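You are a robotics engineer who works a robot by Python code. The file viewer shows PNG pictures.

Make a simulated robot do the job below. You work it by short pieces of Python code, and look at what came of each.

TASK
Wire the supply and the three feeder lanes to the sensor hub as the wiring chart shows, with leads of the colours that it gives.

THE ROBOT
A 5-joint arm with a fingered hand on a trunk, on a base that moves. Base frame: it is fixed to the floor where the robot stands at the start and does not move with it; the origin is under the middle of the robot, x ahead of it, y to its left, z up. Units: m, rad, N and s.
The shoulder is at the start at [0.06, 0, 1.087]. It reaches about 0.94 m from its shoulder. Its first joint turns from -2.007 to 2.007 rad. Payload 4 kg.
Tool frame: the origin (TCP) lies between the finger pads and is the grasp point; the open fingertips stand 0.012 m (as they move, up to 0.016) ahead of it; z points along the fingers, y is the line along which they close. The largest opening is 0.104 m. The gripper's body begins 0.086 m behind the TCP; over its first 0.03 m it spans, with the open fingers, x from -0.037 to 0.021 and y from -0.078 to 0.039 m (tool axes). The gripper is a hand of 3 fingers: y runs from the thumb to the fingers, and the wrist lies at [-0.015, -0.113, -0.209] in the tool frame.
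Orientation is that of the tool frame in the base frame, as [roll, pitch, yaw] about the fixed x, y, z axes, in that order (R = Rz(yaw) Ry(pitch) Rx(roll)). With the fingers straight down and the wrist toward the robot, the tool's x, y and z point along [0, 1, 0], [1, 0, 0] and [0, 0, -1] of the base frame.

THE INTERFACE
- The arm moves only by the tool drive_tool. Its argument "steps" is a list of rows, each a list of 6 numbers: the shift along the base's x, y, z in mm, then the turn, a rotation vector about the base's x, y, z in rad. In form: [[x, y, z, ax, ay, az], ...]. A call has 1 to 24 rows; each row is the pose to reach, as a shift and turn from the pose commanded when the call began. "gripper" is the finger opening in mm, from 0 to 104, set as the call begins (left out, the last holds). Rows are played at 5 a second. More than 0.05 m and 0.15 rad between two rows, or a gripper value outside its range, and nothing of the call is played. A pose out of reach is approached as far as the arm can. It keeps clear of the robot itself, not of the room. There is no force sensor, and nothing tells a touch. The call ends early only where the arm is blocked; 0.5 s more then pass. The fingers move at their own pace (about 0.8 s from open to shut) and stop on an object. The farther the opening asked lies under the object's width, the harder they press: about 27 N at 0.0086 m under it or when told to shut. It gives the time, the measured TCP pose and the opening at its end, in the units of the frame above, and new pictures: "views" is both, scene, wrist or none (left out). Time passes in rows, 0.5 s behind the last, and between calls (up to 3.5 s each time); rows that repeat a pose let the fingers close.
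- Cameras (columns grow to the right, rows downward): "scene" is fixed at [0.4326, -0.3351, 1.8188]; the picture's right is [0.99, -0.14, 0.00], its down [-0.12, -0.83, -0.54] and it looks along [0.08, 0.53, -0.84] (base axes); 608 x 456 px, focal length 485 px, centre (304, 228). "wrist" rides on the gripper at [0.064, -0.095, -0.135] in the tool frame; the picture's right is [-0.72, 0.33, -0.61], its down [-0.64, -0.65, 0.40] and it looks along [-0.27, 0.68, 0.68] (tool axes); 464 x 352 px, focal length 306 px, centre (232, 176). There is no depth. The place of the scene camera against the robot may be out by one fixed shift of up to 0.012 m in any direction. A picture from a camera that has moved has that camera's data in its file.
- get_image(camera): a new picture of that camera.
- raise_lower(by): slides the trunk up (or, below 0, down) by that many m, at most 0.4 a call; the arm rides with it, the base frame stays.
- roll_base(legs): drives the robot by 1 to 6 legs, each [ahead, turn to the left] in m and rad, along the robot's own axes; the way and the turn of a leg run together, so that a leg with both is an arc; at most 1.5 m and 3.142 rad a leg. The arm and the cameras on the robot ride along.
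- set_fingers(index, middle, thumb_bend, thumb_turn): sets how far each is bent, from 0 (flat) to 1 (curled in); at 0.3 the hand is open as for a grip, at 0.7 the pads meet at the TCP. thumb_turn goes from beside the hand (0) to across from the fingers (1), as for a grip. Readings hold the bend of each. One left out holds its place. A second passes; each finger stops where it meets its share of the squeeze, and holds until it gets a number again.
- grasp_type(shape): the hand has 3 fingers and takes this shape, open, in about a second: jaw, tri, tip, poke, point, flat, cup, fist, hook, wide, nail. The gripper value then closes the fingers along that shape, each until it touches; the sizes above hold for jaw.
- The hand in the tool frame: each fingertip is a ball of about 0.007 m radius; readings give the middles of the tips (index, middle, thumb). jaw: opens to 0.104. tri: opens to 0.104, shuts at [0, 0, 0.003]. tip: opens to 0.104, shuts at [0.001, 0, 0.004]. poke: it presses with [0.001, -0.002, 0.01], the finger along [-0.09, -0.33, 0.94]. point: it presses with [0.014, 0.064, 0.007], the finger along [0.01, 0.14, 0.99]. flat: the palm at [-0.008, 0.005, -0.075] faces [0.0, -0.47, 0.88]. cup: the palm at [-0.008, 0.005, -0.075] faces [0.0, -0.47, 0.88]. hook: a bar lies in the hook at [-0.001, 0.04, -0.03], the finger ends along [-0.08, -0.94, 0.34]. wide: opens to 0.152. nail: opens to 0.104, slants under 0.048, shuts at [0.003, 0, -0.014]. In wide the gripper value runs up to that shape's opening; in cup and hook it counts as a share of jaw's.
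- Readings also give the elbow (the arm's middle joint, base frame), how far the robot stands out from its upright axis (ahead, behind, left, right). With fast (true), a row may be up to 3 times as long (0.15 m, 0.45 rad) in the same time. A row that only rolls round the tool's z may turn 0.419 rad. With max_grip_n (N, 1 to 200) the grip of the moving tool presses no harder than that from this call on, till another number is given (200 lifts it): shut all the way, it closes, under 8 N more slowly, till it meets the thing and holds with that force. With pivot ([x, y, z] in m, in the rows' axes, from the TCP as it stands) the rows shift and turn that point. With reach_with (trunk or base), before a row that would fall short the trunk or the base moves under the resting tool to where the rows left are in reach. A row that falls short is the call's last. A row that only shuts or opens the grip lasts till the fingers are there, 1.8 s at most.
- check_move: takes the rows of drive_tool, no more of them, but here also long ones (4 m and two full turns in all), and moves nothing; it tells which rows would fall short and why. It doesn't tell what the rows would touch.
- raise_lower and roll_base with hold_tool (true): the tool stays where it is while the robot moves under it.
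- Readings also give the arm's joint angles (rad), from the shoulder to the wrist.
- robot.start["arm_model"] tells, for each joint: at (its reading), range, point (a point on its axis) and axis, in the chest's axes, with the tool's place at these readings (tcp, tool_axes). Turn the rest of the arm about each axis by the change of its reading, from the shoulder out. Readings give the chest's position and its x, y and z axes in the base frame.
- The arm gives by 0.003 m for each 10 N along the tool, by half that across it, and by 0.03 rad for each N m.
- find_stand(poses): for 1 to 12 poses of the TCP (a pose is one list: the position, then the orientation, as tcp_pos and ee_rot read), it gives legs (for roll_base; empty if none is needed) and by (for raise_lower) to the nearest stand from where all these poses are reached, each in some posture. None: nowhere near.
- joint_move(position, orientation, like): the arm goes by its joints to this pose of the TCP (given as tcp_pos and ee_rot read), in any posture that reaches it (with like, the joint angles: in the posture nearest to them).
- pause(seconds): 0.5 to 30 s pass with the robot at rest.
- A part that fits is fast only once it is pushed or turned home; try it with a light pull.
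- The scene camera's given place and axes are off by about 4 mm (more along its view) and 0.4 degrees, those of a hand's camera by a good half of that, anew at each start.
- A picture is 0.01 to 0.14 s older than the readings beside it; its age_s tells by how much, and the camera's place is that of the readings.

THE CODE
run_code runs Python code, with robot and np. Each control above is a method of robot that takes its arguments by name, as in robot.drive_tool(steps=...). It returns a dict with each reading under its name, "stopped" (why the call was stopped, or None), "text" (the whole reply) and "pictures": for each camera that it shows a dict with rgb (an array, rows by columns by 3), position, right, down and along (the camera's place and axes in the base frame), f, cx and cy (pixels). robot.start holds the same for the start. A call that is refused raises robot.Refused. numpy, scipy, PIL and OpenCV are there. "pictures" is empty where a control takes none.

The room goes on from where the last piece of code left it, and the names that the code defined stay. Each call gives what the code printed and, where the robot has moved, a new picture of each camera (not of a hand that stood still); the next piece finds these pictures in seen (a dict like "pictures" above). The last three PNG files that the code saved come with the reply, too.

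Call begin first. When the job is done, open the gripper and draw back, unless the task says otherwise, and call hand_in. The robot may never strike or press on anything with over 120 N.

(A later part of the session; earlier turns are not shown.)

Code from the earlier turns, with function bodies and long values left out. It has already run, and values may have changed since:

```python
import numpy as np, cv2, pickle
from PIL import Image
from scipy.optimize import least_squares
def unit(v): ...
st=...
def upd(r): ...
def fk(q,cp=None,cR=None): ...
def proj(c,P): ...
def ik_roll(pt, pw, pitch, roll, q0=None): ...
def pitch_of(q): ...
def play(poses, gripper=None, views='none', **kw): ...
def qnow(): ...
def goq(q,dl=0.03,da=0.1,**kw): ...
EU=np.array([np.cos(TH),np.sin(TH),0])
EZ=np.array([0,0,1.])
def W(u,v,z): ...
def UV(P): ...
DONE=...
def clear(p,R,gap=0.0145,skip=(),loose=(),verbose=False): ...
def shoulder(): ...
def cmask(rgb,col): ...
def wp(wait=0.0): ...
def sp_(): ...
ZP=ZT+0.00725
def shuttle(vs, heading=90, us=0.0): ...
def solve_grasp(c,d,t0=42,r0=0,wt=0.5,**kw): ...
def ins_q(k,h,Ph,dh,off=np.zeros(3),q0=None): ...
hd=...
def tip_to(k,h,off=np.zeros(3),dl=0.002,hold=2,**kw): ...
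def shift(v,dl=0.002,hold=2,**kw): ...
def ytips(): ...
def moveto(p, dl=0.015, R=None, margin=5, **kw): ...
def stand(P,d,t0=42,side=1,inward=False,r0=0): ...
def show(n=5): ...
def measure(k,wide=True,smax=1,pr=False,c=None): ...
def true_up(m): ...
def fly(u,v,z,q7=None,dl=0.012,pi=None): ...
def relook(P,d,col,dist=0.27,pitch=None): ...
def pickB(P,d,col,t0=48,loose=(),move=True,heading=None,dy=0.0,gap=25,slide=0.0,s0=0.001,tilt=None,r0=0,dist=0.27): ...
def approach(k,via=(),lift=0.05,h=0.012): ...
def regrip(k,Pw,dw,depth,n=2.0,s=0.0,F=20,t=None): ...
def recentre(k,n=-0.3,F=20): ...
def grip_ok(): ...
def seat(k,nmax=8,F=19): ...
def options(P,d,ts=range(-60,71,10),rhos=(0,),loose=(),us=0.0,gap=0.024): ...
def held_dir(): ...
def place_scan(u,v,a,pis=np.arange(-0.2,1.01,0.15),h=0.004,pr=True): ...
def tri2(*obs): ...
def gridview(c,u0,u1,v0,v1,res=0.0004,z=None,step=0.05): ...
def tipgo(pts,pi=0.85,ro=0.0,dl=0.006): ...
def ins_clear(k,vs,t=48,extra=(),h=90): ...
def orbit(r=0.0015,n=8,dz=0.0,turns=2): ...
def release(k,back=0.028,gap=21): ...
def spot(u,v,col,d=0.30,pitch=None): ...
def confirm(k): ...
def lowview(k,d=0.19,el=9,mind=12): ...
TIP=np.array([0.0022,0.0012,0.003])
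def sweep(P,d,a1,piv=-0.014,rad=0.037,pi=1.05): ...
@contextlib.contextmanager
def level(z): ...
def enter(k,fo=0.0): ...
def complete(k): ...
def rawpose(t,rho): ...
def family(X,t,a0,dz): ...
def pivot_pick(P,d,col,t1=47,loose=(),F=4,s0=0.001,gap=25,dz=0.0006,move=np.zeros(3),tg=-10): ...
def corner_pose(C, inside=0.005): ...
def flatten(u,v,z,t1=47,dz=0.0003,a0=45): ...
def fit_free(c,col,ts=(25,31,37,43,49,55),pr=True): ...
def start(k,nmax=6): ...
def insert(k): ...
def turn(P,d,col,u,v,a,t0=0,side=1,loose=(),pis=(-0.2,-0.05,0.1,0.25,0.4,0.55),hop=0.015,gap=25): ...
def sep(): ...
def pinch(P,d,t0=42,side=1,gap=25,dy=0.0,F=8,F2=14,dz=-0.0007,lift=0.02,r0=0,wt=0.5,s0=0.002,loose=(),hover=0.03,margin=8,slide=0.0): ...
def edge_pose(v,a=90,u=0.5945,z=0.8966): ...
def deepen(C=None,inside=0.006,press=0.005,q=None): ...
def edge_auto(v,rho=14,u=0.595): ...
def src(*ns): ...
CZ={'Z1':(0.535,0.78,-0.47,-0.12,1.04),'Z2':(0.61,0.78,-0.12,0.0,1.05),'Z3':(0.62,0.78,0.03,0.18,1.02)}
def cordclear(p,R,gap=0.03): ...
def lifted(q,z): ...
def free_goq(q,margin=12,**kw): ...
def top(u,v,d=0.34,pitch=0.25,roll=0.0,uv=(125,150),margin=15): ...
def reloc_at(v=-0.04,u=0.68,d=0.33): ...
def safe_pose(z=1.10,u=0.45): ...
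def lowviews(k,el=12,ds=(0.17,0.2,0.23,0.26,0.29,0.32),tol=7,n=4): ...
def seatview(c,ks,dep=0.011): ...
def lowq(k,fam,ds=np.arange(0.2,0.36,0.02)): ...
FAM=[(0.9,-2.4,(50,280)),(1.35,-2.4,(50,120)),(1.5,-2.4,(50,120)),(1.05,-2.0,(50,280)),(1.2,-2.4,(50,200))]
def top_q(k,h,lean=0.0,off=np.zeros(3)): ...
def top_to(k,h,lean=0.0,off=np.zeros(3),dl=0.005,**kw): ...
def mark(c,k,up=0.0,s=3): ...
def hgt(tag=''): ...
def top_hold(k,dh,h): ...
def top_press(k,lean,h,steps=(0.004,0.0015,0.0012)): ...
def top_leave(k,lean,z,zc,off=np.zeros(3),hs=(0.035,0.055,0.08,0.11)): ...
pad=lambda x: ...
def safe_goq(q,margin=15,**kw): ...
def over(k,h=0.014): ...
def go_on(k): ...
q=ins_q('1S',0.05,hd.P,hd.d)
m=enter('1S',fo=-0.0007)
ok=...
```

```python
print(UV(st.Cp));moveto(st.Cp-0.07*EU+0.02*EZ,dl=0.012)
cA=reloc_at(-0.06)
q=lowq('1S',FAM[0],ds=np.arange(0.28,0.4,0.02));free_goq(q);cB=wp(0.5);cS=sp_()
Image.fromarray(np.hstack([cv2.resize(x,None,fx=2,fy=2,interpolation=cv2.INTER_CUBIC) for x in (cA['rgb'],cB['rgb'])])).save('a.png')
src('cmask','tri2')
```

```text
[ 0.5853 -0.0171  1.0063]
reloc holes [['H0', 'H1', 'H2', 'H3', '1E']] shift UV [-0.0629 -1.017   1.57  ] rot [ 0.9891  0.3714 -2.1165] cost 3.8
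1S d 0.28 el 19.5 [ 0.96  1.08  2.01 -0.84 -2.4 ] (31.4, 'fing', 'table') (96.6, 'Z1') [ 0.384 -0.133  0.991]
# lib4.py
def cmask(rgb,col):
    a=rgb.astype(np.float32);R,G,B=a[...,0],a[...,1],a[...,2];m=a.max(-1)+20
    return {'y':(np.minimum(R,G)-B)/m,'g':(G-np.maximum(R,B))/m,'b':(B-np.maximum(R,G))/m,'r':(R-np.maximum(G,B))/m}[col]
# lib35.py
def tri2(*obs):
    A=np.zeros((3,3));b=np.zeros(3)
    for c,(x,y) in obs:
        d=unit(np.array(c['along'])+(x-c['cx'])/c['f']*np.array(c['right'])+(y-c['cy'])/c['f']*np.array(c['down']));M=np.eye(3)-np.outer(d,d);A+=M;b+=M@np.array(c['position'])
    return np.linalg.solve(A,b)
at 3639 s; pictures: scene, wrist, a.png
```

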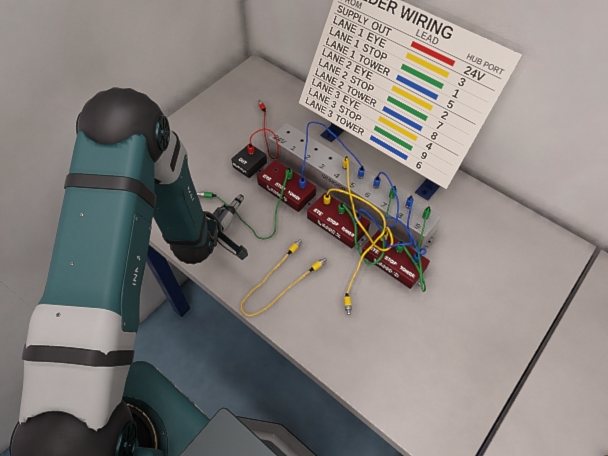

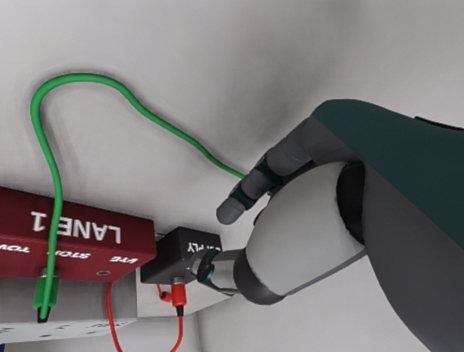

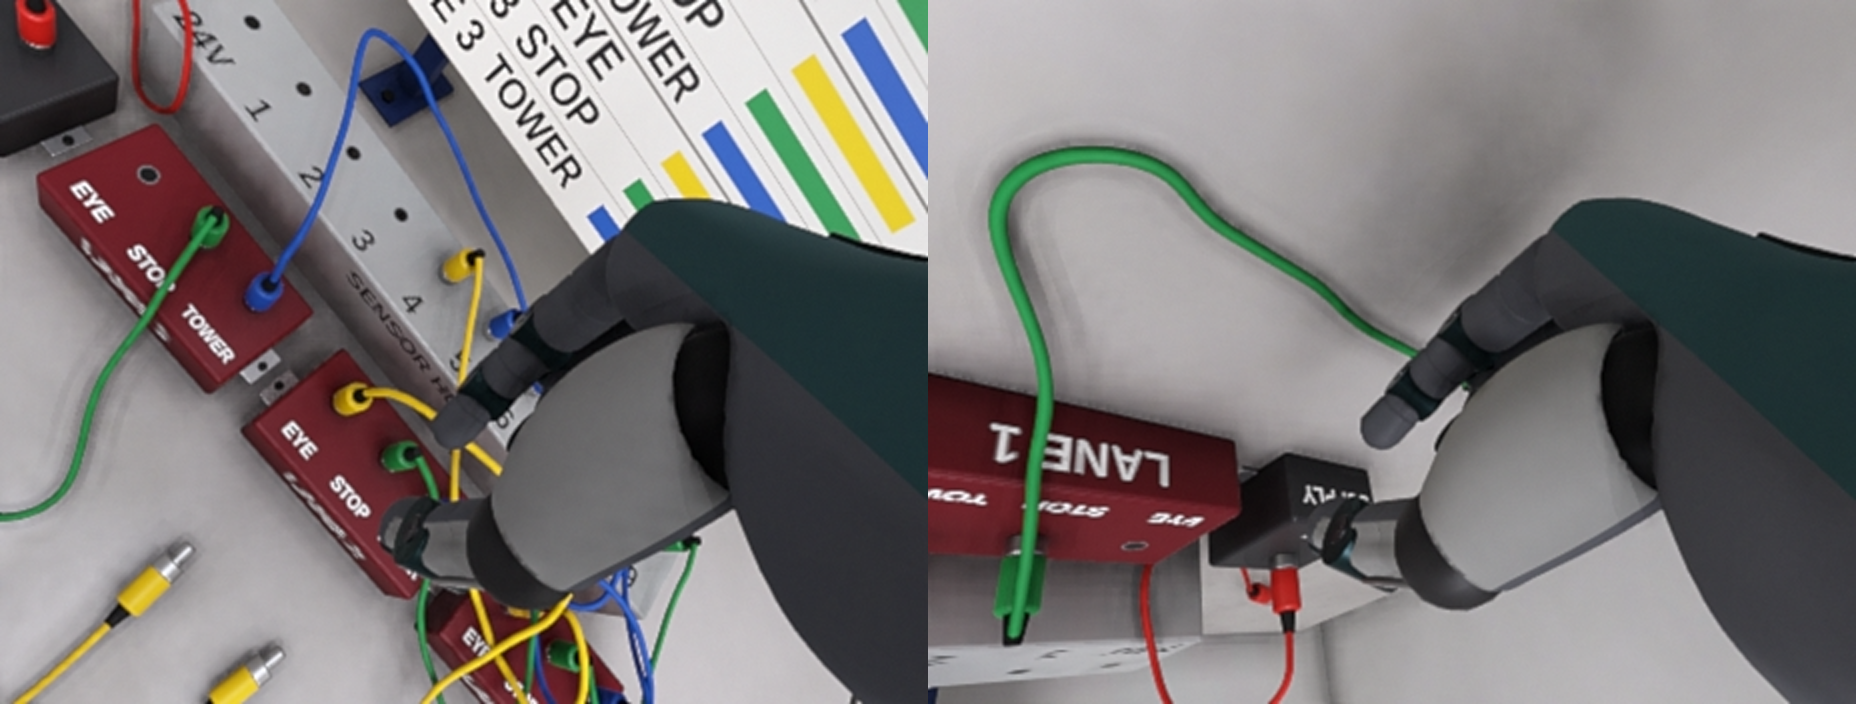

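```python
q=lowq('2E',FAM[2],ds=np.arange(0.28,0.4,0.02));free_goq(q);cB=wp(0.5)
from scipy.interpolate import CubicSpline
from scipy.ndimage import distance_transform_edt as edt,map_coordinates as mc
code='''
def fit_cord(cs,col,ctrl,thr=0.15,fix=(0,-1),n=60):
    ctrl=np.array([W(*p) for p in ctrl]);m=len(ctrl);free=[i for i in range(m) if i not in [f%m for f in fix]]
    DT=[]
    for c in cs:
        M=cmask(c['rgb'],col)>thr;DT.append(cv2.GaussianBlur((edt(~M)-0.5*edt(M)+2).astype(np.float32),(0,0),0.7))
    def curve(x):
        C=ctrl.copy();C[free]+=x.reshape(-1,3);return CubicSpline(np.arange(m),C,bc_type='natural')(np.linspace(0,m-1,n))
    def res(x):
        X=curve(x);out=[x/0.03]
        for c,D in zip(cs,DT):
            u=proj(c,X);out.append(mc(D,[u[:,1]-.5,u[:,0]-.5],order=1,mode='nearest')*0.5)
        L=np.linalg.norm(np.diff(X,axis=0),axis=1);out.append(np.diff(L)/0.001)
        return np.concatenate(out)
    x=least_squares(res,np.zeros(3*len(free)),x_scale=0.003,diff_step=None,loss='soft_l1',f_scale=2).x;return curve(x)
def drawpts(c,X,s=2):
    im=cv2.resize(c['rgb'],None,fx=s,fy=s,interpolation=cv2.INTER_CUBIC)
    for u in proj(c,X)*s: cv2.circle(im,(int(u[0]),int(u[1])),1,(255,0,255),-1)
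    return im
'''
open('lib72.py','w').write(code);exec(code)
X=fit_cord([cA,cB,cS],'b',[(0.634,-0.083,0.934),(0.65,-0.075,0.97),(0.68,-0.06,0.995),(0.72,-0.04,1.01),(0.74,-0.06,1.0),(0.745,-0.10,0.975),(0.74,-0.14,0.963),(0.7295,-0.182,0.961)])
print(np.round(UV(X[::5]),3),np.linalg.norm(np.diff(X,axis=0),axis=1).sum());ARCH=X
Image.fromarray(np.hstack([drawpts(cA,X)[:500,:650],drawpts(cB,X)[100:600,:650],drawpts(cS,X,4)[400:900,1100:1600]])).save('a.png')
```

```text
2E d 0.28 el 11.5 [ 1.12  1.29  2.07 -1.72 -2.4 ] (56.4, 'palm', 'table') (34.9, 'Z1') [ 0.365 -0.216  0.953]
[[ 0.634 -0.083  0.934]
 [ 0.64  -0.081  0.954]
 [ 0.649 -0.076  0.97 ]
 [ 0.665 -0.066  0.978]
 [ 0.688 -0.051  0.984]
 [ 0.72  -0.036  0.984]
 [ 0.759 -0.03   0.972]
 [ 0.78  -0.043  0.96 ]
 [ 0.771 -0.074  0.957]
 [ 0.757 -0.107  0.96 ]
 [ 0.748 -0.135  0.963]
 [ 0.738 -0.162  0.963]] 0.3441638419036286
at 3641 s; pictures: scene, wrist, a.png
```

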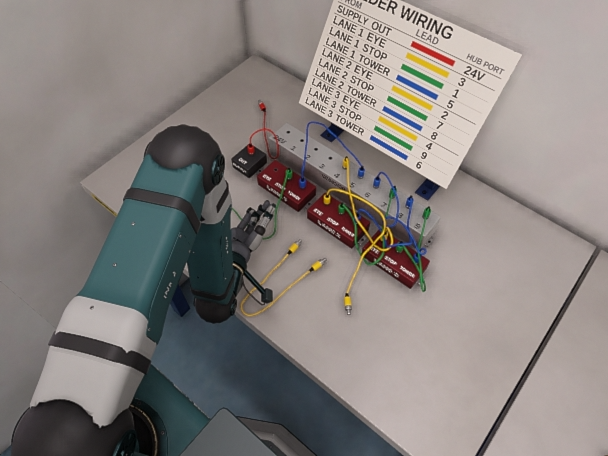

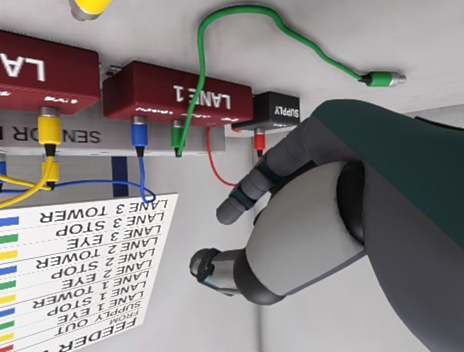

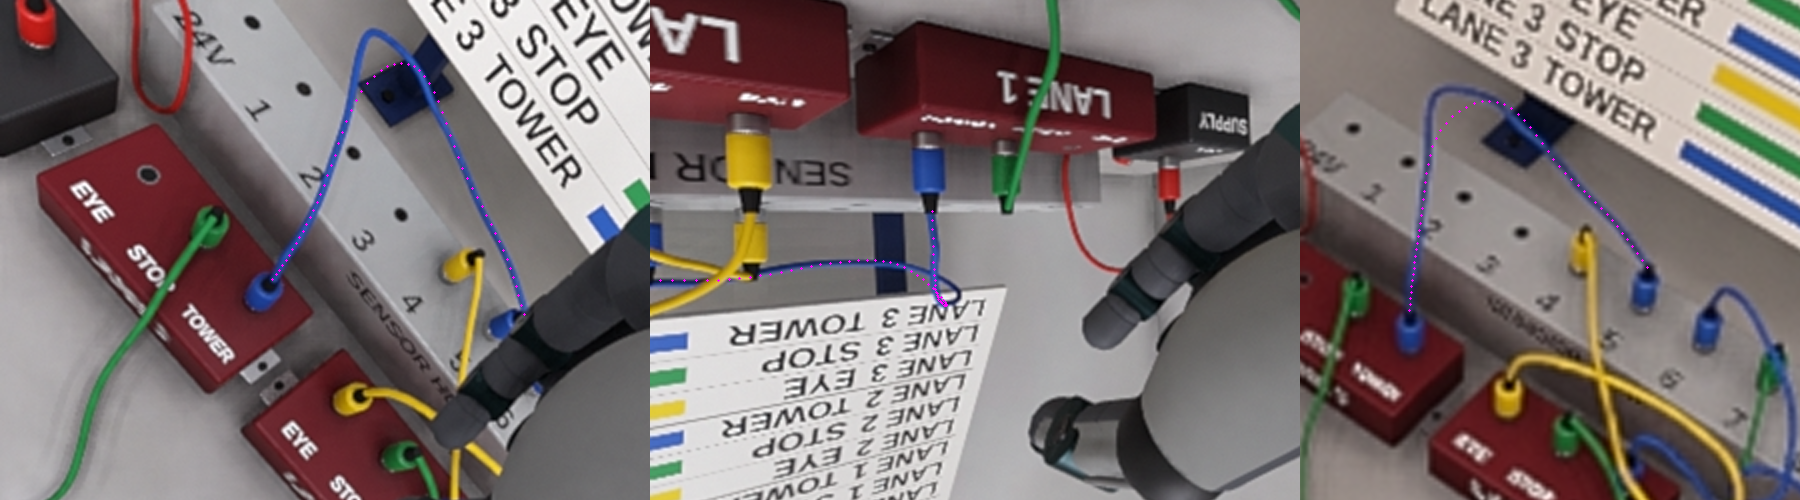

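```python
CZ['Z2']=(0.61,0.79,-0.12,0.0,1.005)
P,d=spot(0.47,-0.19,'y',0.30);Image.fromarray(gridview(hd.ct,0.29,0.62,-0.40,0.0,res=0.0005)).save('a.png');YF=hd.F
```

```text
0 y U 0.4780 V -0.3366 ang 130.9 err 0.15
1 y U 0.5006 V -0.2345 ang -9.8 err 0.11
2 y U 0.5025 V -0.1655 ang 1.8 err 0.11
at 3651 s; pictures: scene, wrist, a.png
```

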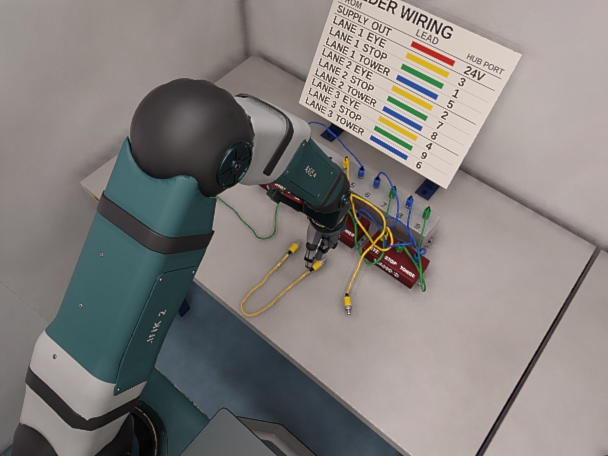

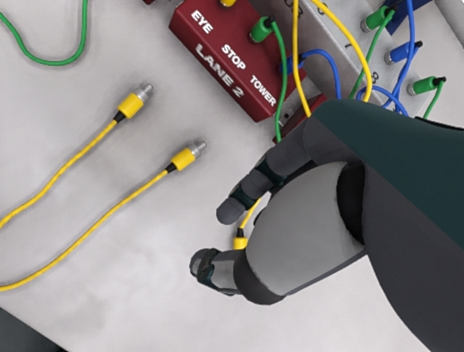

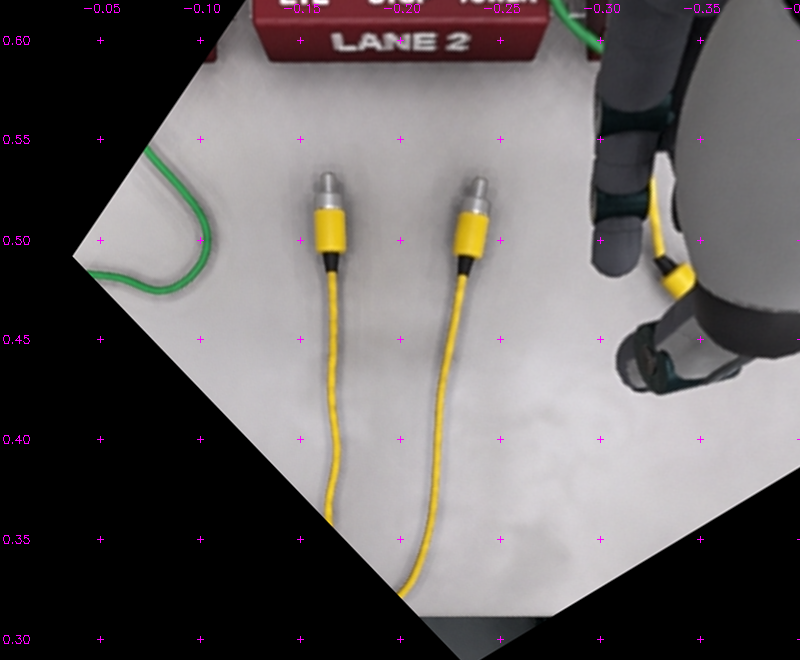

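```python
upd(robot.grasp_type(shape='poke'))
q,e=ik_roll(TIP,W(0.43,-0.145,0.94),0.85,0.0,qnow());safe_goq(q)
tipgo([(0.43,-0.145,0.885)],pi=0.85,dl=0.012);tipgo([(0.43,-0.145,0.8685)],pi=0.85,dl=0.004);print(st.err)
tipgo([(0.43,-0.215,0.8685)],pi=0.85,dl=0.005);c2=wp()
tipgo([(0.43,-0.208,0.871),(0.43,-0.208,0.95)],pi=0.85,dl=0.01)
upd(robot.grasp_type(shape='tip'));play([(st.Cp,st.CR)]*2,gripper=25)
P,d=spot(0.48,-0.17,'y',0.30);Image.fromarray(gridview(hd.ct,0.29,0.62,-0.40,0.0,res=0.0005)).save('a.png');YF=hd.F
```

```text
[-0.3925  0.0085 -1.9941 -4.1788 -0.0698 -1.5817]
view from 0.32
0 y U 0.5022 V -0.2368 ang 6.5 err 0.12
1 y U 0.4944 V -0.1912 ang 23.1 err 0.12
at 3671 s; pictures: scene, wrist, a.png
```

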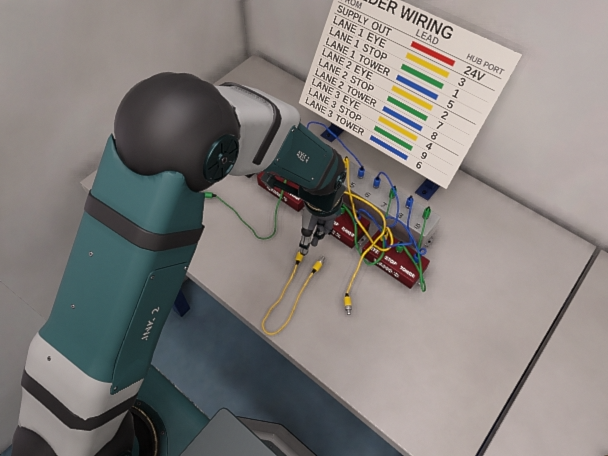

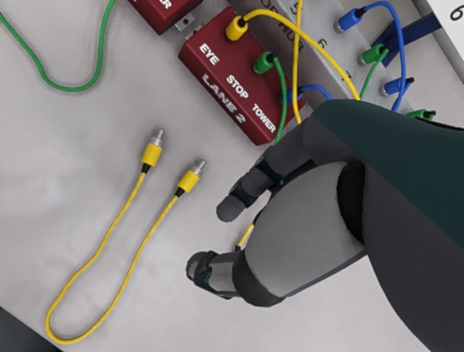

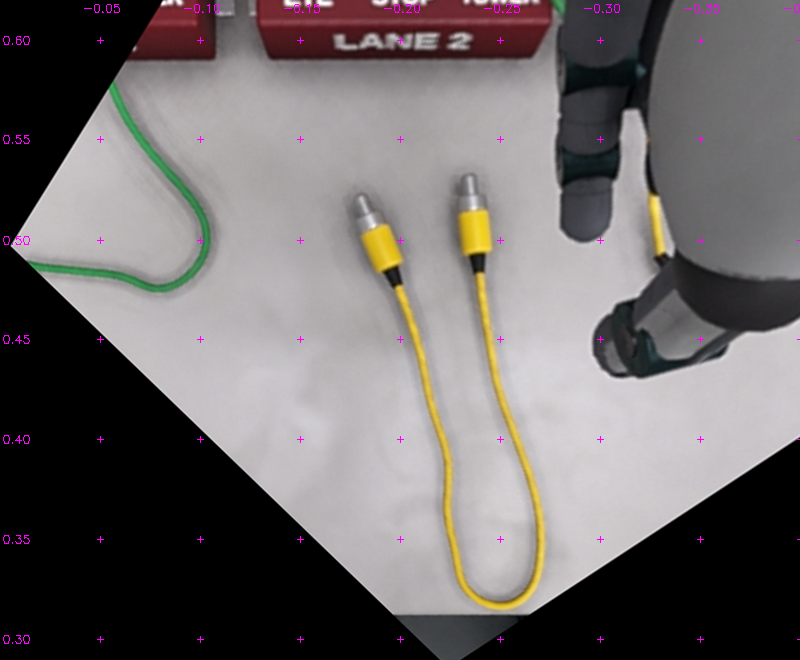

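```python
hd.rv=-0.02;B=(YF[0][1],YF[0][2]);P,d=YF[1][1],YF[1][2]
print(stand(P,unit(d*[1,1,0]),48))
pickB(P,d,'y',t0=48,s0=0.0005,loose=(B,))
```

```text
stand V -0.031 r -22.2
-0.03136236911667091
r -22 stand -0.043
shoulder [ 0.0286 -0.0436  1.2864] heading 62.5
reloc holes [['H0', 'H1', 'H2', 'H3', '1E']] shift UV [ 0.6181  0.3945 -0.1004] rot [ 0.4977  0.8681 -1.9642] cost 1.0
relook U 0.4930 V -0.1902 ang 22.8 tilt -4.0 err 0.12
two views [-0.4 -0.2  1.8] ang 22.6 tilt -2.7 err 0.17
t,rho [49.  -0.2] q [ 1.49  1.28  2.11 -1.26  1.09] e 0.0000 [(-0.3, 'tips', 'table'), (4.6, 'fing', 'loose0'), (7.4, 'mid', 'loose0')]
sep [40.9 40.9 39.  23. ] held up 0.5 0.2
lifted sep 24.3
in hand [49.9 -2.5 -0.8 -1.7  0.5] sc 28 prior t 49.0 y 0.3
at 3696 s; pictures: scene, wrist, a.png
```

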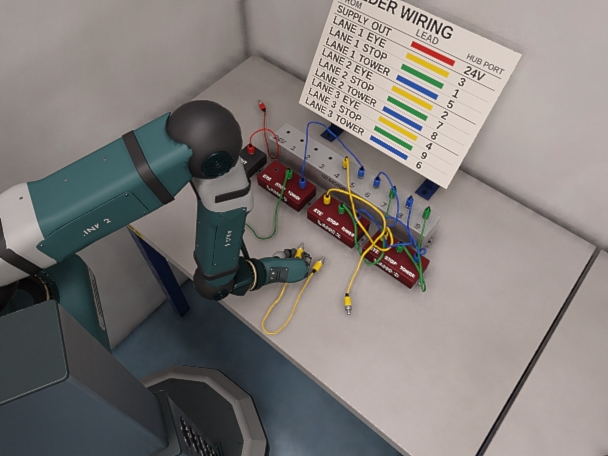

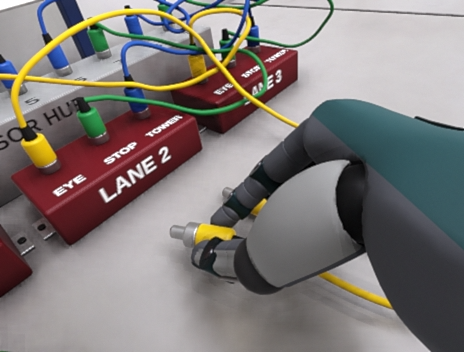

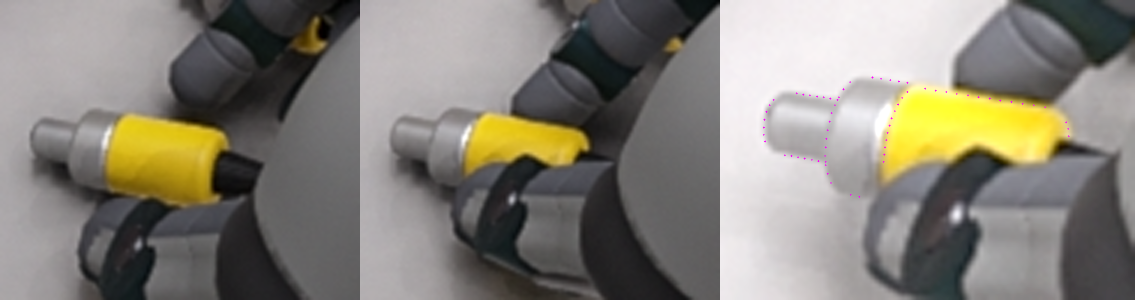

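```python
q=ins_q('1E',0.05,hd.P,hd.d);print(np.round(q,2),pitch_of(q));ins_clear('1E',UV(shoulder())[1],h=62.5)
fly(0.49,-0.18,0.96,pi=1.0);fly(0.52,-0.06,1.0,q7=0.2,pi=1.0);fly(0.56,0.003,0.985,q7=q[4],pi=pitch_of(q));c=sp_()
fly(0.615,0.003,0.965,q7=q[4],pi=pitch_of(q));m=over('1E')
```

```text
[ 0.99  0.89  1.93 -0.62 -0.93] 0.9356292675400365
1E vs -0.04 r 6 [ 0.98  1.07  1.83 -0.69 -0.98] [(9.5, 'tips', 'L1'), (16.4, 'tips', 'plug1S'), (17.0, 'fing', 'L1')]
holes [('1E', [0.1, -0.9])] dUV [-0.1 -0.5  0. ] rot [-0.4 -0.2 -0. ]
x [47.3 -3.7 -2.1  1.4  0.2] sc 26 nh 1| fwd 0.7 left 0.7 up 12.58 | lean -0.4 3.9 | held 0.0
sep 24.7 -2.4499999999999997
at 3708 s; pictures: scene, wrist, a.png
```

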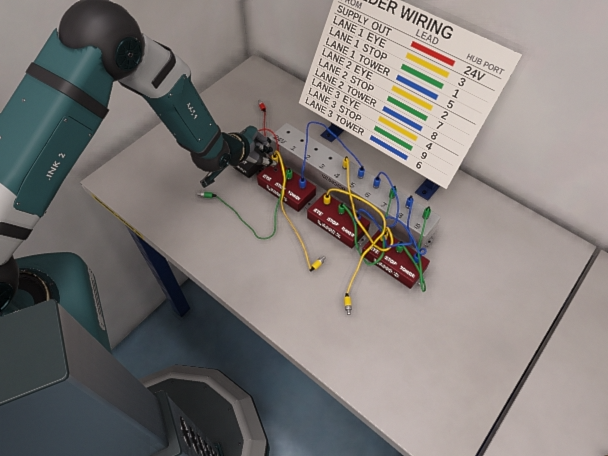

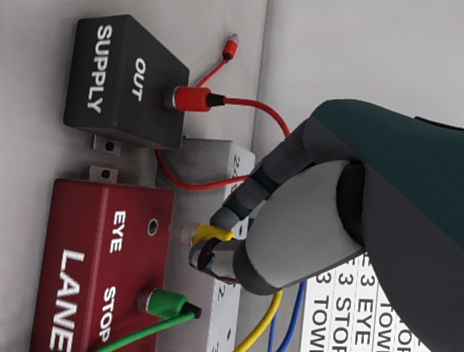

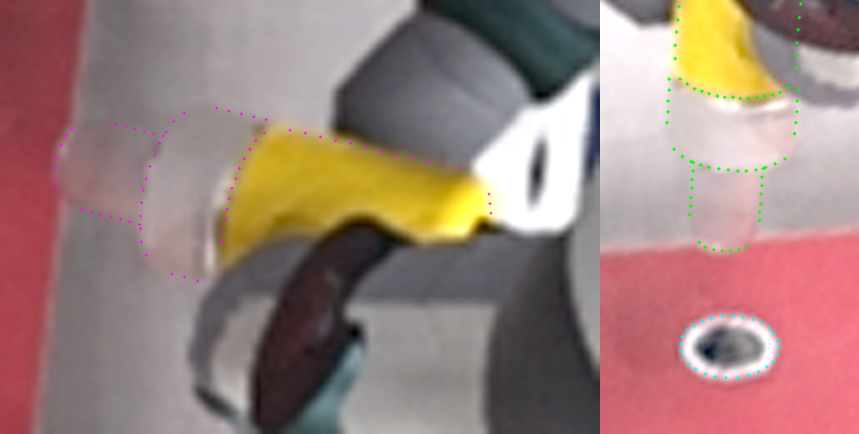

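```python
hd.pm[0]=hd.x[0];hd.pm[4]=-0.9;hd.ps[4]=0.9
tip_to('1E',0.008,dl=0.003);m=measure('1E',pr=True);print(ytips(),st.tips[[0,2]].tolist(),st.gap)
hd.pm[4]=(hd.x[4]+ytips()+0.9)/2;hd.ps[4]=0.6;print(hd.pm)
m=enter('1E');show(4)
```

```text
holes [('1E', [0.7, -0.9])] dUV [-0.1 -0.6 -0.2] rot [-0.4 -0.2 -0.1]
x [47.2 -2.9 -1.2  2.8 -0.9] sc 27 nh 1| fwd -1.0 left 0.1 up 8.69 | lean 0.7 1.2 | held -0.2
-2.3499999999999996 [[0.0011, 0.0095, 0.004], [0.0005, -0.015, 0.0039]] 0.0058
[np.float64(47.31079743247402), -1.5, 2.2, -1.5, np.float64(-1.194002482078195)]
x [46.9 -2.5 -1.   1.9 -1.3] sc 29 nh 1| fwd -0.8 left -0.6 up 4.46 | lean -0.7 -0.6 | held 0.5
x [47.1 -2.2 -1.1  2.6 -1.2] sc 32 nh 1| fwd -0.0 left 0.5 up 1.61 | lean -0.2 -0.1 | held 0.4
x [47.1 -2.3 -0.9  2.1 -1.1] sc 27 nh 30| fwd -0.0 left 0.1 up -1.55 | lean -0.6 -0.6 | held -0.2
true up -1.48 load -0.6 gap 0.0057
at 3712 s; pictures: scene, wrist, a.png
```

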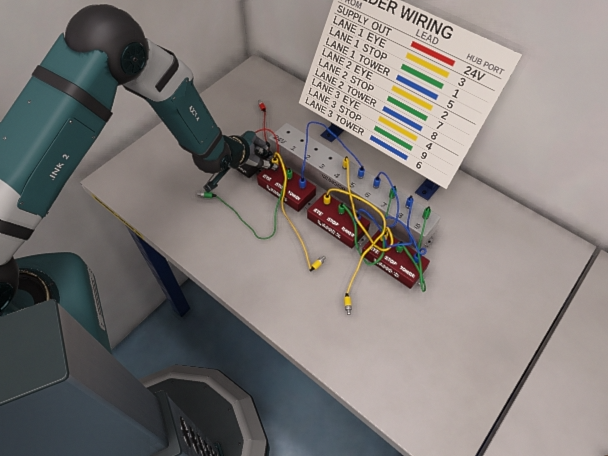

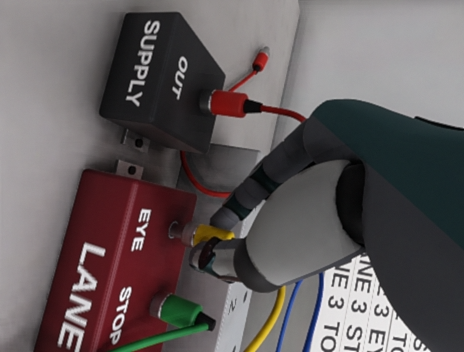

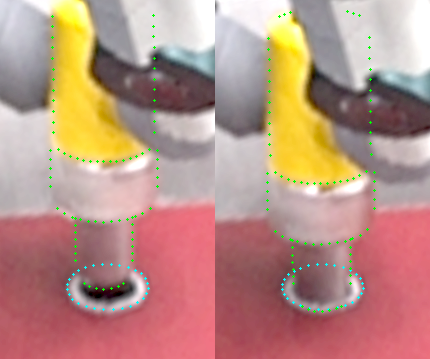

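```python
ok=go_on('1E');print(ok,DONE)
```

```text
x [47.3 -1.6 -0.2  2.1 -1.1] sc 26 nh 30| fwd -0.8 left 0.3 up -1.43 | lean -0.4 -0.7 | held 0.6
   true up -1.73 load 0.2 [ 0.0102 -0.014 ]
x [47.2 -1.   0.5  0.2 -1. ] sc 27 nh 30| fwd -2.3 left -0.1 up -2.08 | lean -1.7 -2.3 | held 0.6
   true up -2.84 load 0.1 [ 0.0102 -0.0133]
x [47.3 -0.9  0.6  0.5 -1. ] sc 28 nh 30| fwd -2.3 left 0.1 up -2.91 | lean -1.1 -2.0 | held 0.9
   true up -3.74 load 0.5 [ 0.0102 -0.0133]
x [47.2 -0.9  0.6 -0.1 -1. ] sc 28 nh 30| fwd -2.6 left 0.0 up -4.05 | lean -1.7 -2.6 | held 1.0
   true up -4.93 load 0.6 [ 0.0102 -0.0133]
in hole: top leans fwd 1.4 left 2.4 depth 5.1 off 0.0 sc 30
x [48.   1.5  1.1 -0.  -1.6] sc 27 nh 30| fwd -1.7 left -0.0 up -4.24 | lean -0.8 -2.9 | held -0.5
x [48.   1.8  1.1  0.9 -1.7] sc 27 nh 30| fwd -1.2 left 0.1 up -4.19 | lean 1.1 0.1 | held -0.5
x [48.1  1.8  1.7 -0.3 -1.7] sc 21 nh 28| fwd -2.1 left 0.1 up -6.20 | lean 0.5 -0.5 | held 1.9
   true up -7.13 load 2.4 nh 28
x [47.9  1.8  2.2  1.6 -1.8] sc 25 nh 28| fwd -1.3 left 0.3 up -7.71 | lean 1.3 1.5 | held 2.5
   true up -8.42 load 3.0 nh 28
x [47.9  1.7  2.3  1.6 -1.9] sc 25 nh 28| fwd -1.3 left -0.1 up -10.15 | lean 1.2 -0.1 | held 1.9
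   true up -10.85 load 2.4 nh 28
seat True
x [47.9  1.5  3.1  0.9 -1.8] sc 19 nh 28| fwd -0.5 left -0.1 up -11.08 | lean 1.2 -0.5 | held 3.2
x [47.8  1.7  1.5  1.  -1.9] sc 22 nh 29| fwd -1.7 left 0.0 up -10.81 | lean 1.1 -0.5 | held -1.6
home -11.42, under pull -11.63 (pull 1.1 mm)
x [47.8  1.8  2.6  0.7 -1.9] sc 21 nh 28| fwd -1.6 left -0.1 up -10.79 | lean 1.1 -0.7 | held 2.4
finish True
True {'3T': 'b', 'S': 'r', '3S': 'g', 'H9': 'g', '3E': 'y', '2T': 'b', 'H8': 'b', '2S': 'g', 'H7': 'g', 'H6': 'b', '1T': 'b', 'H5': 'b', 'H4': 'y', '2E': 'y', '1S': 'g', '1E': 'y'}
at 3747 s; pictures: scene, wrist, a.png
```

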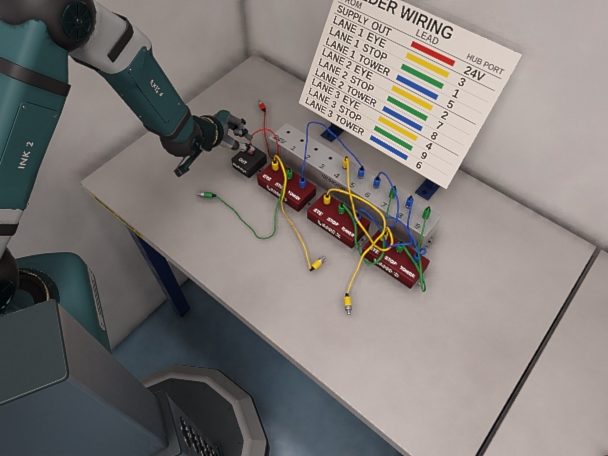

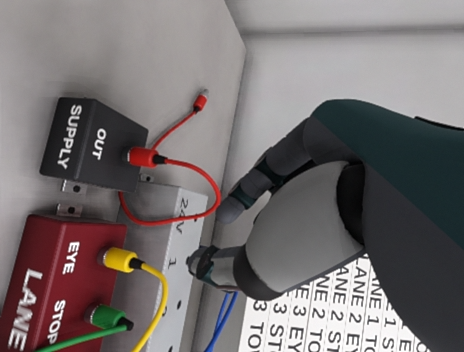

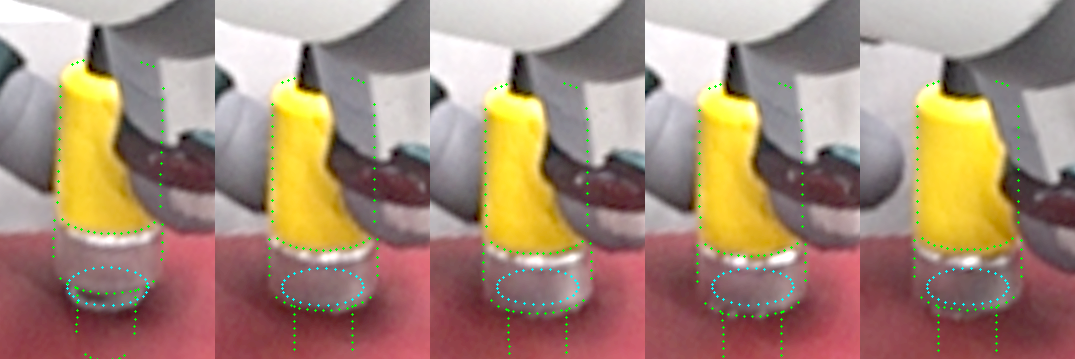

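```python
CZ['Z2']=(0.56,0.79,-0.12,0.01,1.005)
print(UV(st.Cp));moveto(st.Cp-0.06*EU+0.04*EZ,dl=0.012)
P,d=spot(0.49,-0.22,'y',0.30);Image.fromarray(gridview(hd.ct,0.33,0.66,-0.40,0.05,res=0.0005)).save('a.png');YF=hd.F
```

```text
[0.5929 0.0397 1.005 ]
0 y U 0.5024 V -0.2318 ang -3.7 err 0.17
at 3755 s; pictures: scene, wrist, a.png
```

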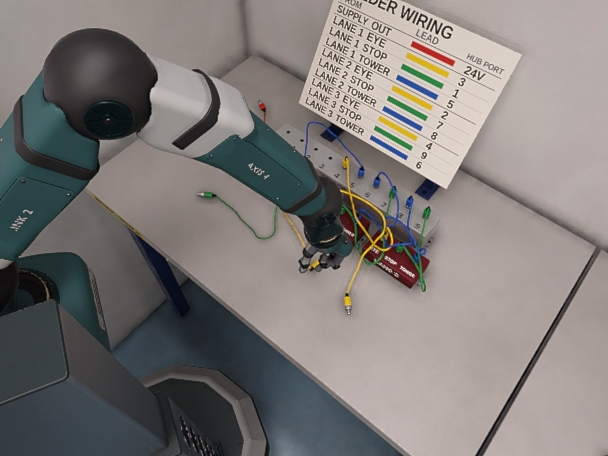

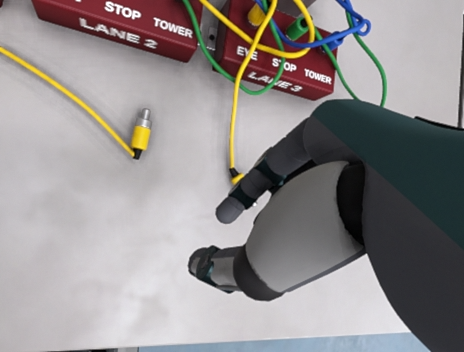

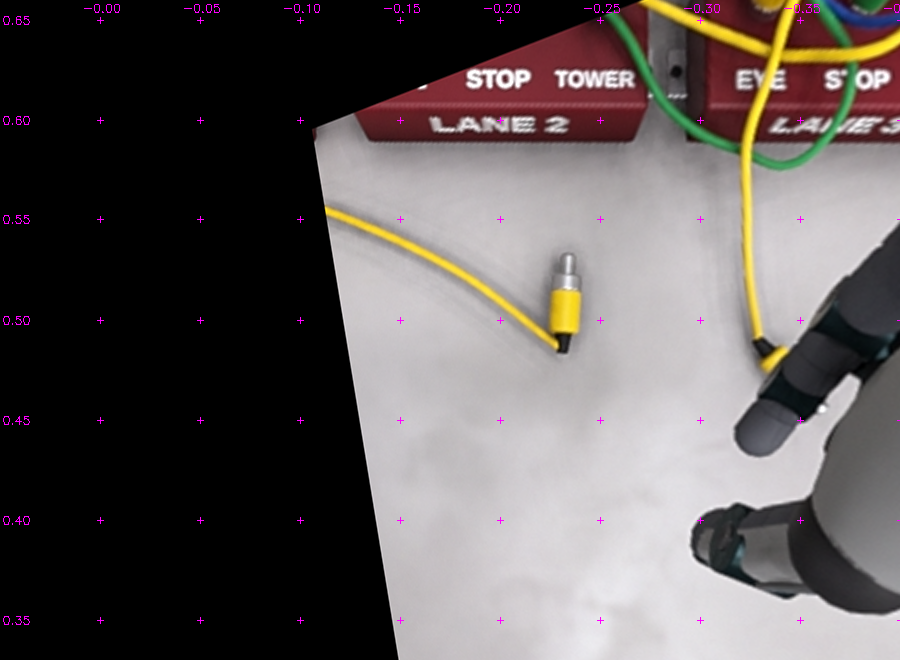

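```python
upd(robot.grasp_type(shape='poke'))
q,e=ik_roll(TIP,W(0.553,-0.155,0.8685),1.0,0.0,qnow());print(e,clear(*fk(q),0.0)[:3])
q,e=ik_roll(TIP,W(0.545,-0.155,0.95),1.0,0.0,qnow());goq(q,dl=0.02)
tipgo([(0.553,-0.155,0.885)],pi=1.0,dl=0.012);tipgo([(0.553,-0.155,0.8685)],pi=1.0,dl=0.004);c1=wp();print(st.err)
tipgo([(0.50,-0.145,0.8685)],pi=1.0,dl=0.006);c2=wp()
tipgo([(0.46,-0.138,0.8685)],pi=1.0,dl=0.006);c3=wp()
Image.fromarray(np.hstack([c1['rgb'],c2['rgb'],c3['rgb']])).save('a.png')
```

```text
3.853073815617776e-11 [(-2.4, 'tips', 'table'), (9.0, 'thumb', 'table'), (17.2, 'fing', 'table')]
[ 0.3902  0.0253 -1.097   0.3329  3.1779  3.9293]
at 3767 s; pictures: scene, wrist, a.png
```

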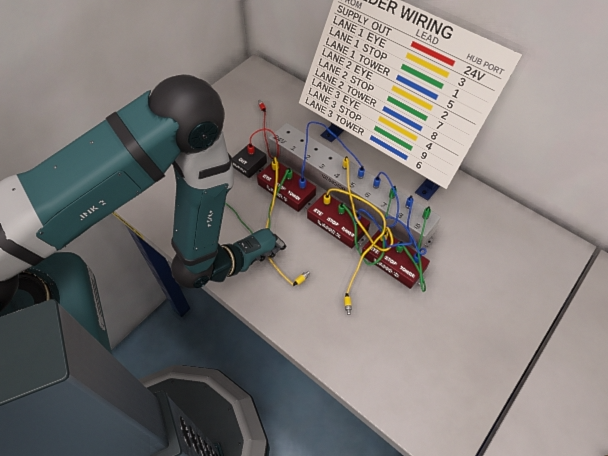

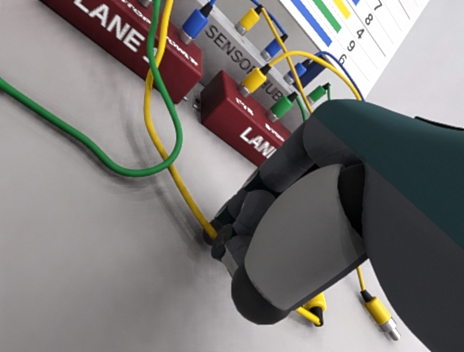

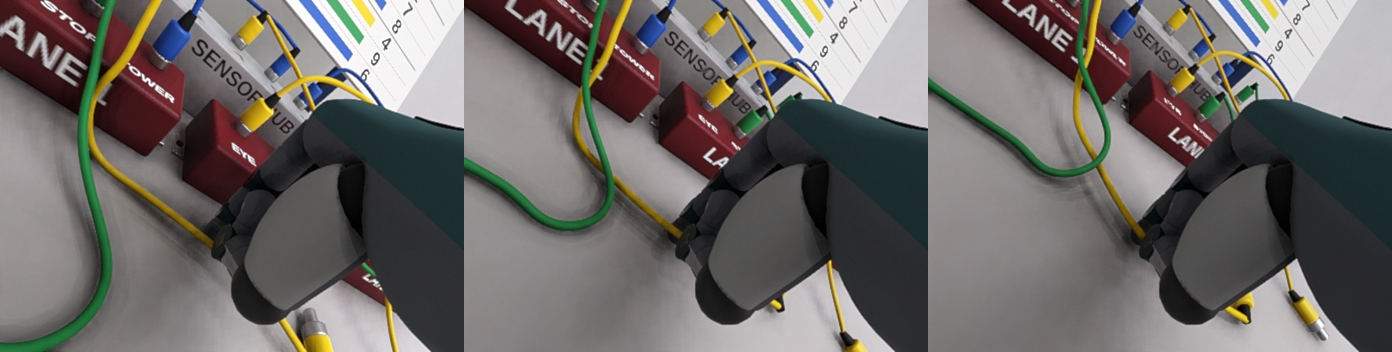

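```python
tipgo([(0.468,-0.14,0.871),(0.468,-0.14,0.96)],pi=1.0,dl=0.01)
upd(robot.grasp_type(shape='tip'));play([(st.Cp,st.CR)]*2,gripper=25)
P,d=spot(0.47,-0.17,'y',0.30);Image.fromarray(gridview(hd.ct,0.33,0.66,-0.40,0.05,res=0.0005)).save('a.png');YF=hd.F
```

```text
0 y U 0.4479 V -0.2183 ang -25.8 err 0.12
at 3775 s; pictures: scene, wrist, a.png
```

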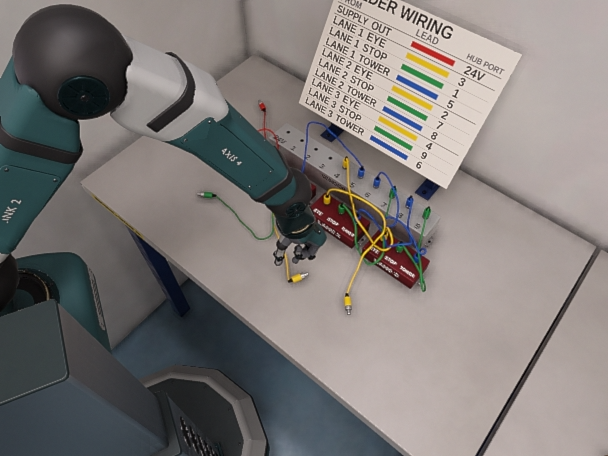

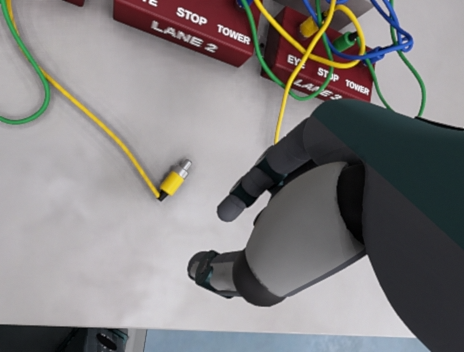

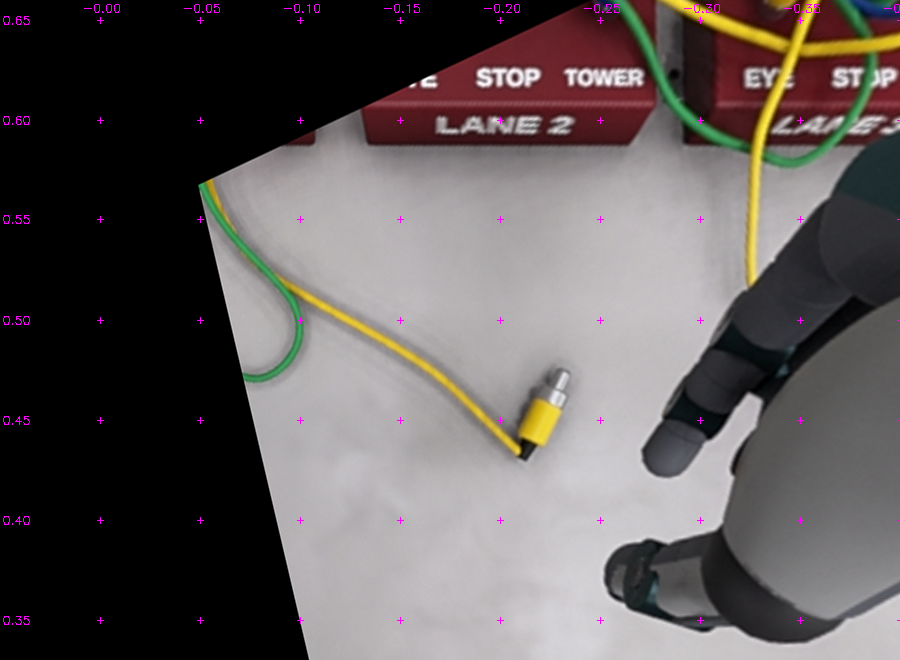

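```python
options(P,unit(d*[1,1,0]),ts=range(20,61,10))
safe_pose();shuttle(-0.43,90);c=reloc_at(-0.03)
P,d,cA=relook(P,d,'y');d=unit(d*[1,1,0])
p,R,x=solve_grasp(P,d,t0=42,wt=0.1,side=-1);print(x);hd.dt=R.T@d
for (u,v,a) in [(0.39,-0.02,65),(0.39,-0.06,75)]:
    print(u,v,a)
    try: place_scan(u,v,a,pis=(-0.2,0,0.2,0.4,0.6,0.8))
    except Exception as e: print('  none')
hd.dt=None
```

```text
side -1 t 20 rho 0 r 40 vs -0.583 [ 0.4   1.11  1.76 -0.45 -0.54] [(9.9, 'fing', 'table'), (15.4, 'thumb', 'table')]
side -1 t 30 rho 0 r 31 vs -0.466 [ 0.56  1.09  2.02 -0.78 -0.77] [(8.7, 'fing', 'table'), (13.7, 'thumb', 'table')]
side -1 t 40 rho 0 r 24 vs -0.392 [ 0.68  1.14  2.14 -1.05 -0.95] [(7.1, 'fing', 'table'), (11.6, 'thumb', 'table')]
side -1 t 50 rho 0 r 19 vs -0.342 [ 0.77  1.23  2.18 -1.3  -1.1 ] [(5.2, 'fing', 'table'), (8.9, 'thumb', 'table')]
side -1 t 60 rho 0 r 15 vs -0.309 [ 0.83  1.33  2.17 -1.52 -1.24] [(3.1, 'fing', 'table'), (6.0, 'thumb', 'table')]
shoulder [ 0.0022 -0.4312  1.286 ] heading 90.3
reloc holes [['H0', 'H1', 'H2', 'H3']] shift UV [-0.7401 -0.7983 -0.2285] rot [-0.4352  0.0581  1.1569] cost 1.2
view from 0.29
relook U 0.4478 V -0.2195 ang -26.1 tilt -0.6 err 0.13
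[33.955   0.0595]
0.39 -0.02 65
pi -0.20 q7 -2.25 ang 70 tilt 37 centre up 15.0 plug gap 1.0 [(6.3, 'tips', 'table'), (12.5, 'fing', 'table')]
pi 0.00 q7 -2.30 ang 70 tilt 26 centre up 14.6 plug gap 5.4 [(4.0, 'tips', 'table'), (8.3, 'fing', 'table')]
pi 0.20 q7 -2.35 ang 71 tilt 16 centre up 16.2 plug gap 11.4 [(4.0, 'tips', 'table'), (5.8, 'fing', 'table')]
pi 0.40 q7 -2.35 ang 71 tilt 5 centre up 18.2 plug gap 16.5 [(4.0, 'fing', 'table'), (4.8, 'tips', 'table')]
pi 0.60 q7 -2.35 ang 71 tilt -6 centre up 21.4 plug gap 23.4 [(4.0, 'fing', 'table'), (7.4, 'tips', 'table')]
pi 0.80 q7 -2.35 ang 72 tilt -16 centre up 26.0 plug gap 25.6 [(4.0, 'fing', 'table'), (10.6, 'mid', 'table')]
0.39 -0.06 75
pi -0.20 q7 -2.45 ang 79 tilt 36 centre up 14.6 plug gap 1.0 [(6.3, 'tips', 'table'), (12.9, 'fing', 'table')]
pi 0.00 q7 -2.55 ang 81 tilt 26 centre up 14.6 plug gap 5.4 [(4.0, 'tips', 'table'), (8.3, 'fing', 'table')]
pi 0.20 q7 -2.55 ang 79 tilt 17 centre up 16.6 plug gap 11.4 [(4.0, 'tips', 'table'), (5.5, 'fing', 'table')]
pi 0.40 q7 -2.60 ang 80 tilt 8 centre up 19.8 plug gap 17.4 [(4.0, 'fing', 'table'), (5.5, 'tips', 'table')]
pi 0.60 q7 -2.60 ang 80 tilt -2 centre up 23.7 plug gap 24.5 [(4.0, 'fing', 'table'), (7.7, 'mid', 'table')]
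pi 0.80 q7 -2.60 ang 81 tilt -12 centre up 30.7 plug gap 31.9 [(4.0, 'fing', 'table'), (8.4, 'mid', 'table')]
at 3786 s; pictures: scene, wrist
```

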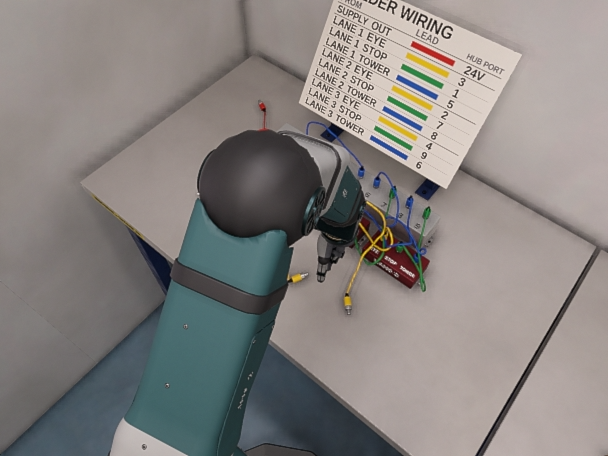

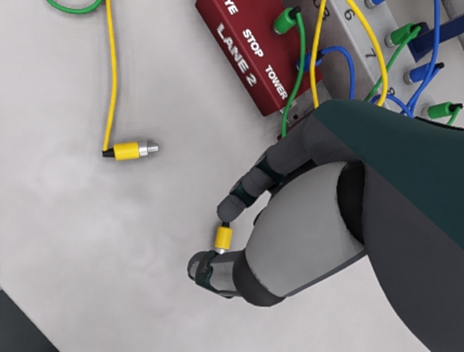

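```python
P=P*[1,1,0]+ZP*EZ
ims=pinch(P,d,t0=34,side=-1,wt=0.1,F2=16,s0=0.001);hd.dt=st.CR.T@d
Image.fromarray(np.hstack(ims)).save('a.png')
if 20<sep()<27:
    fly(0.46,-0.19,0.97,pi=0.7);fly(0.48,-0.12,1.05,q7=-1.2,pi=0.6);c1=wp();s1=sp_()
    fly(0.46,-0.06,1.06,q7=-2.3,pi=0.45,dl=0.008);c2=wp();s2=sp_();print(sep())
    Image.fromarray(np.hstack([c1['rgb'],c2['rgb']])).save('b.png')
```

```text
t,rho [33.8  0. ] q [ 1.1   1.1   2.09 -0.89 -0.84] e 0.0000 [(-0.3, 'tips', 'table'), (8.5, 'fing', 'table'), (13.4, 'thumb', 'table')]
sep [40.1 41.1 40.  22.9] held up 1.7 2.9
lifted sep 24.4
24.400000000000002
at 3806 s; pictures: scene, wrist, a.png, b.png
```

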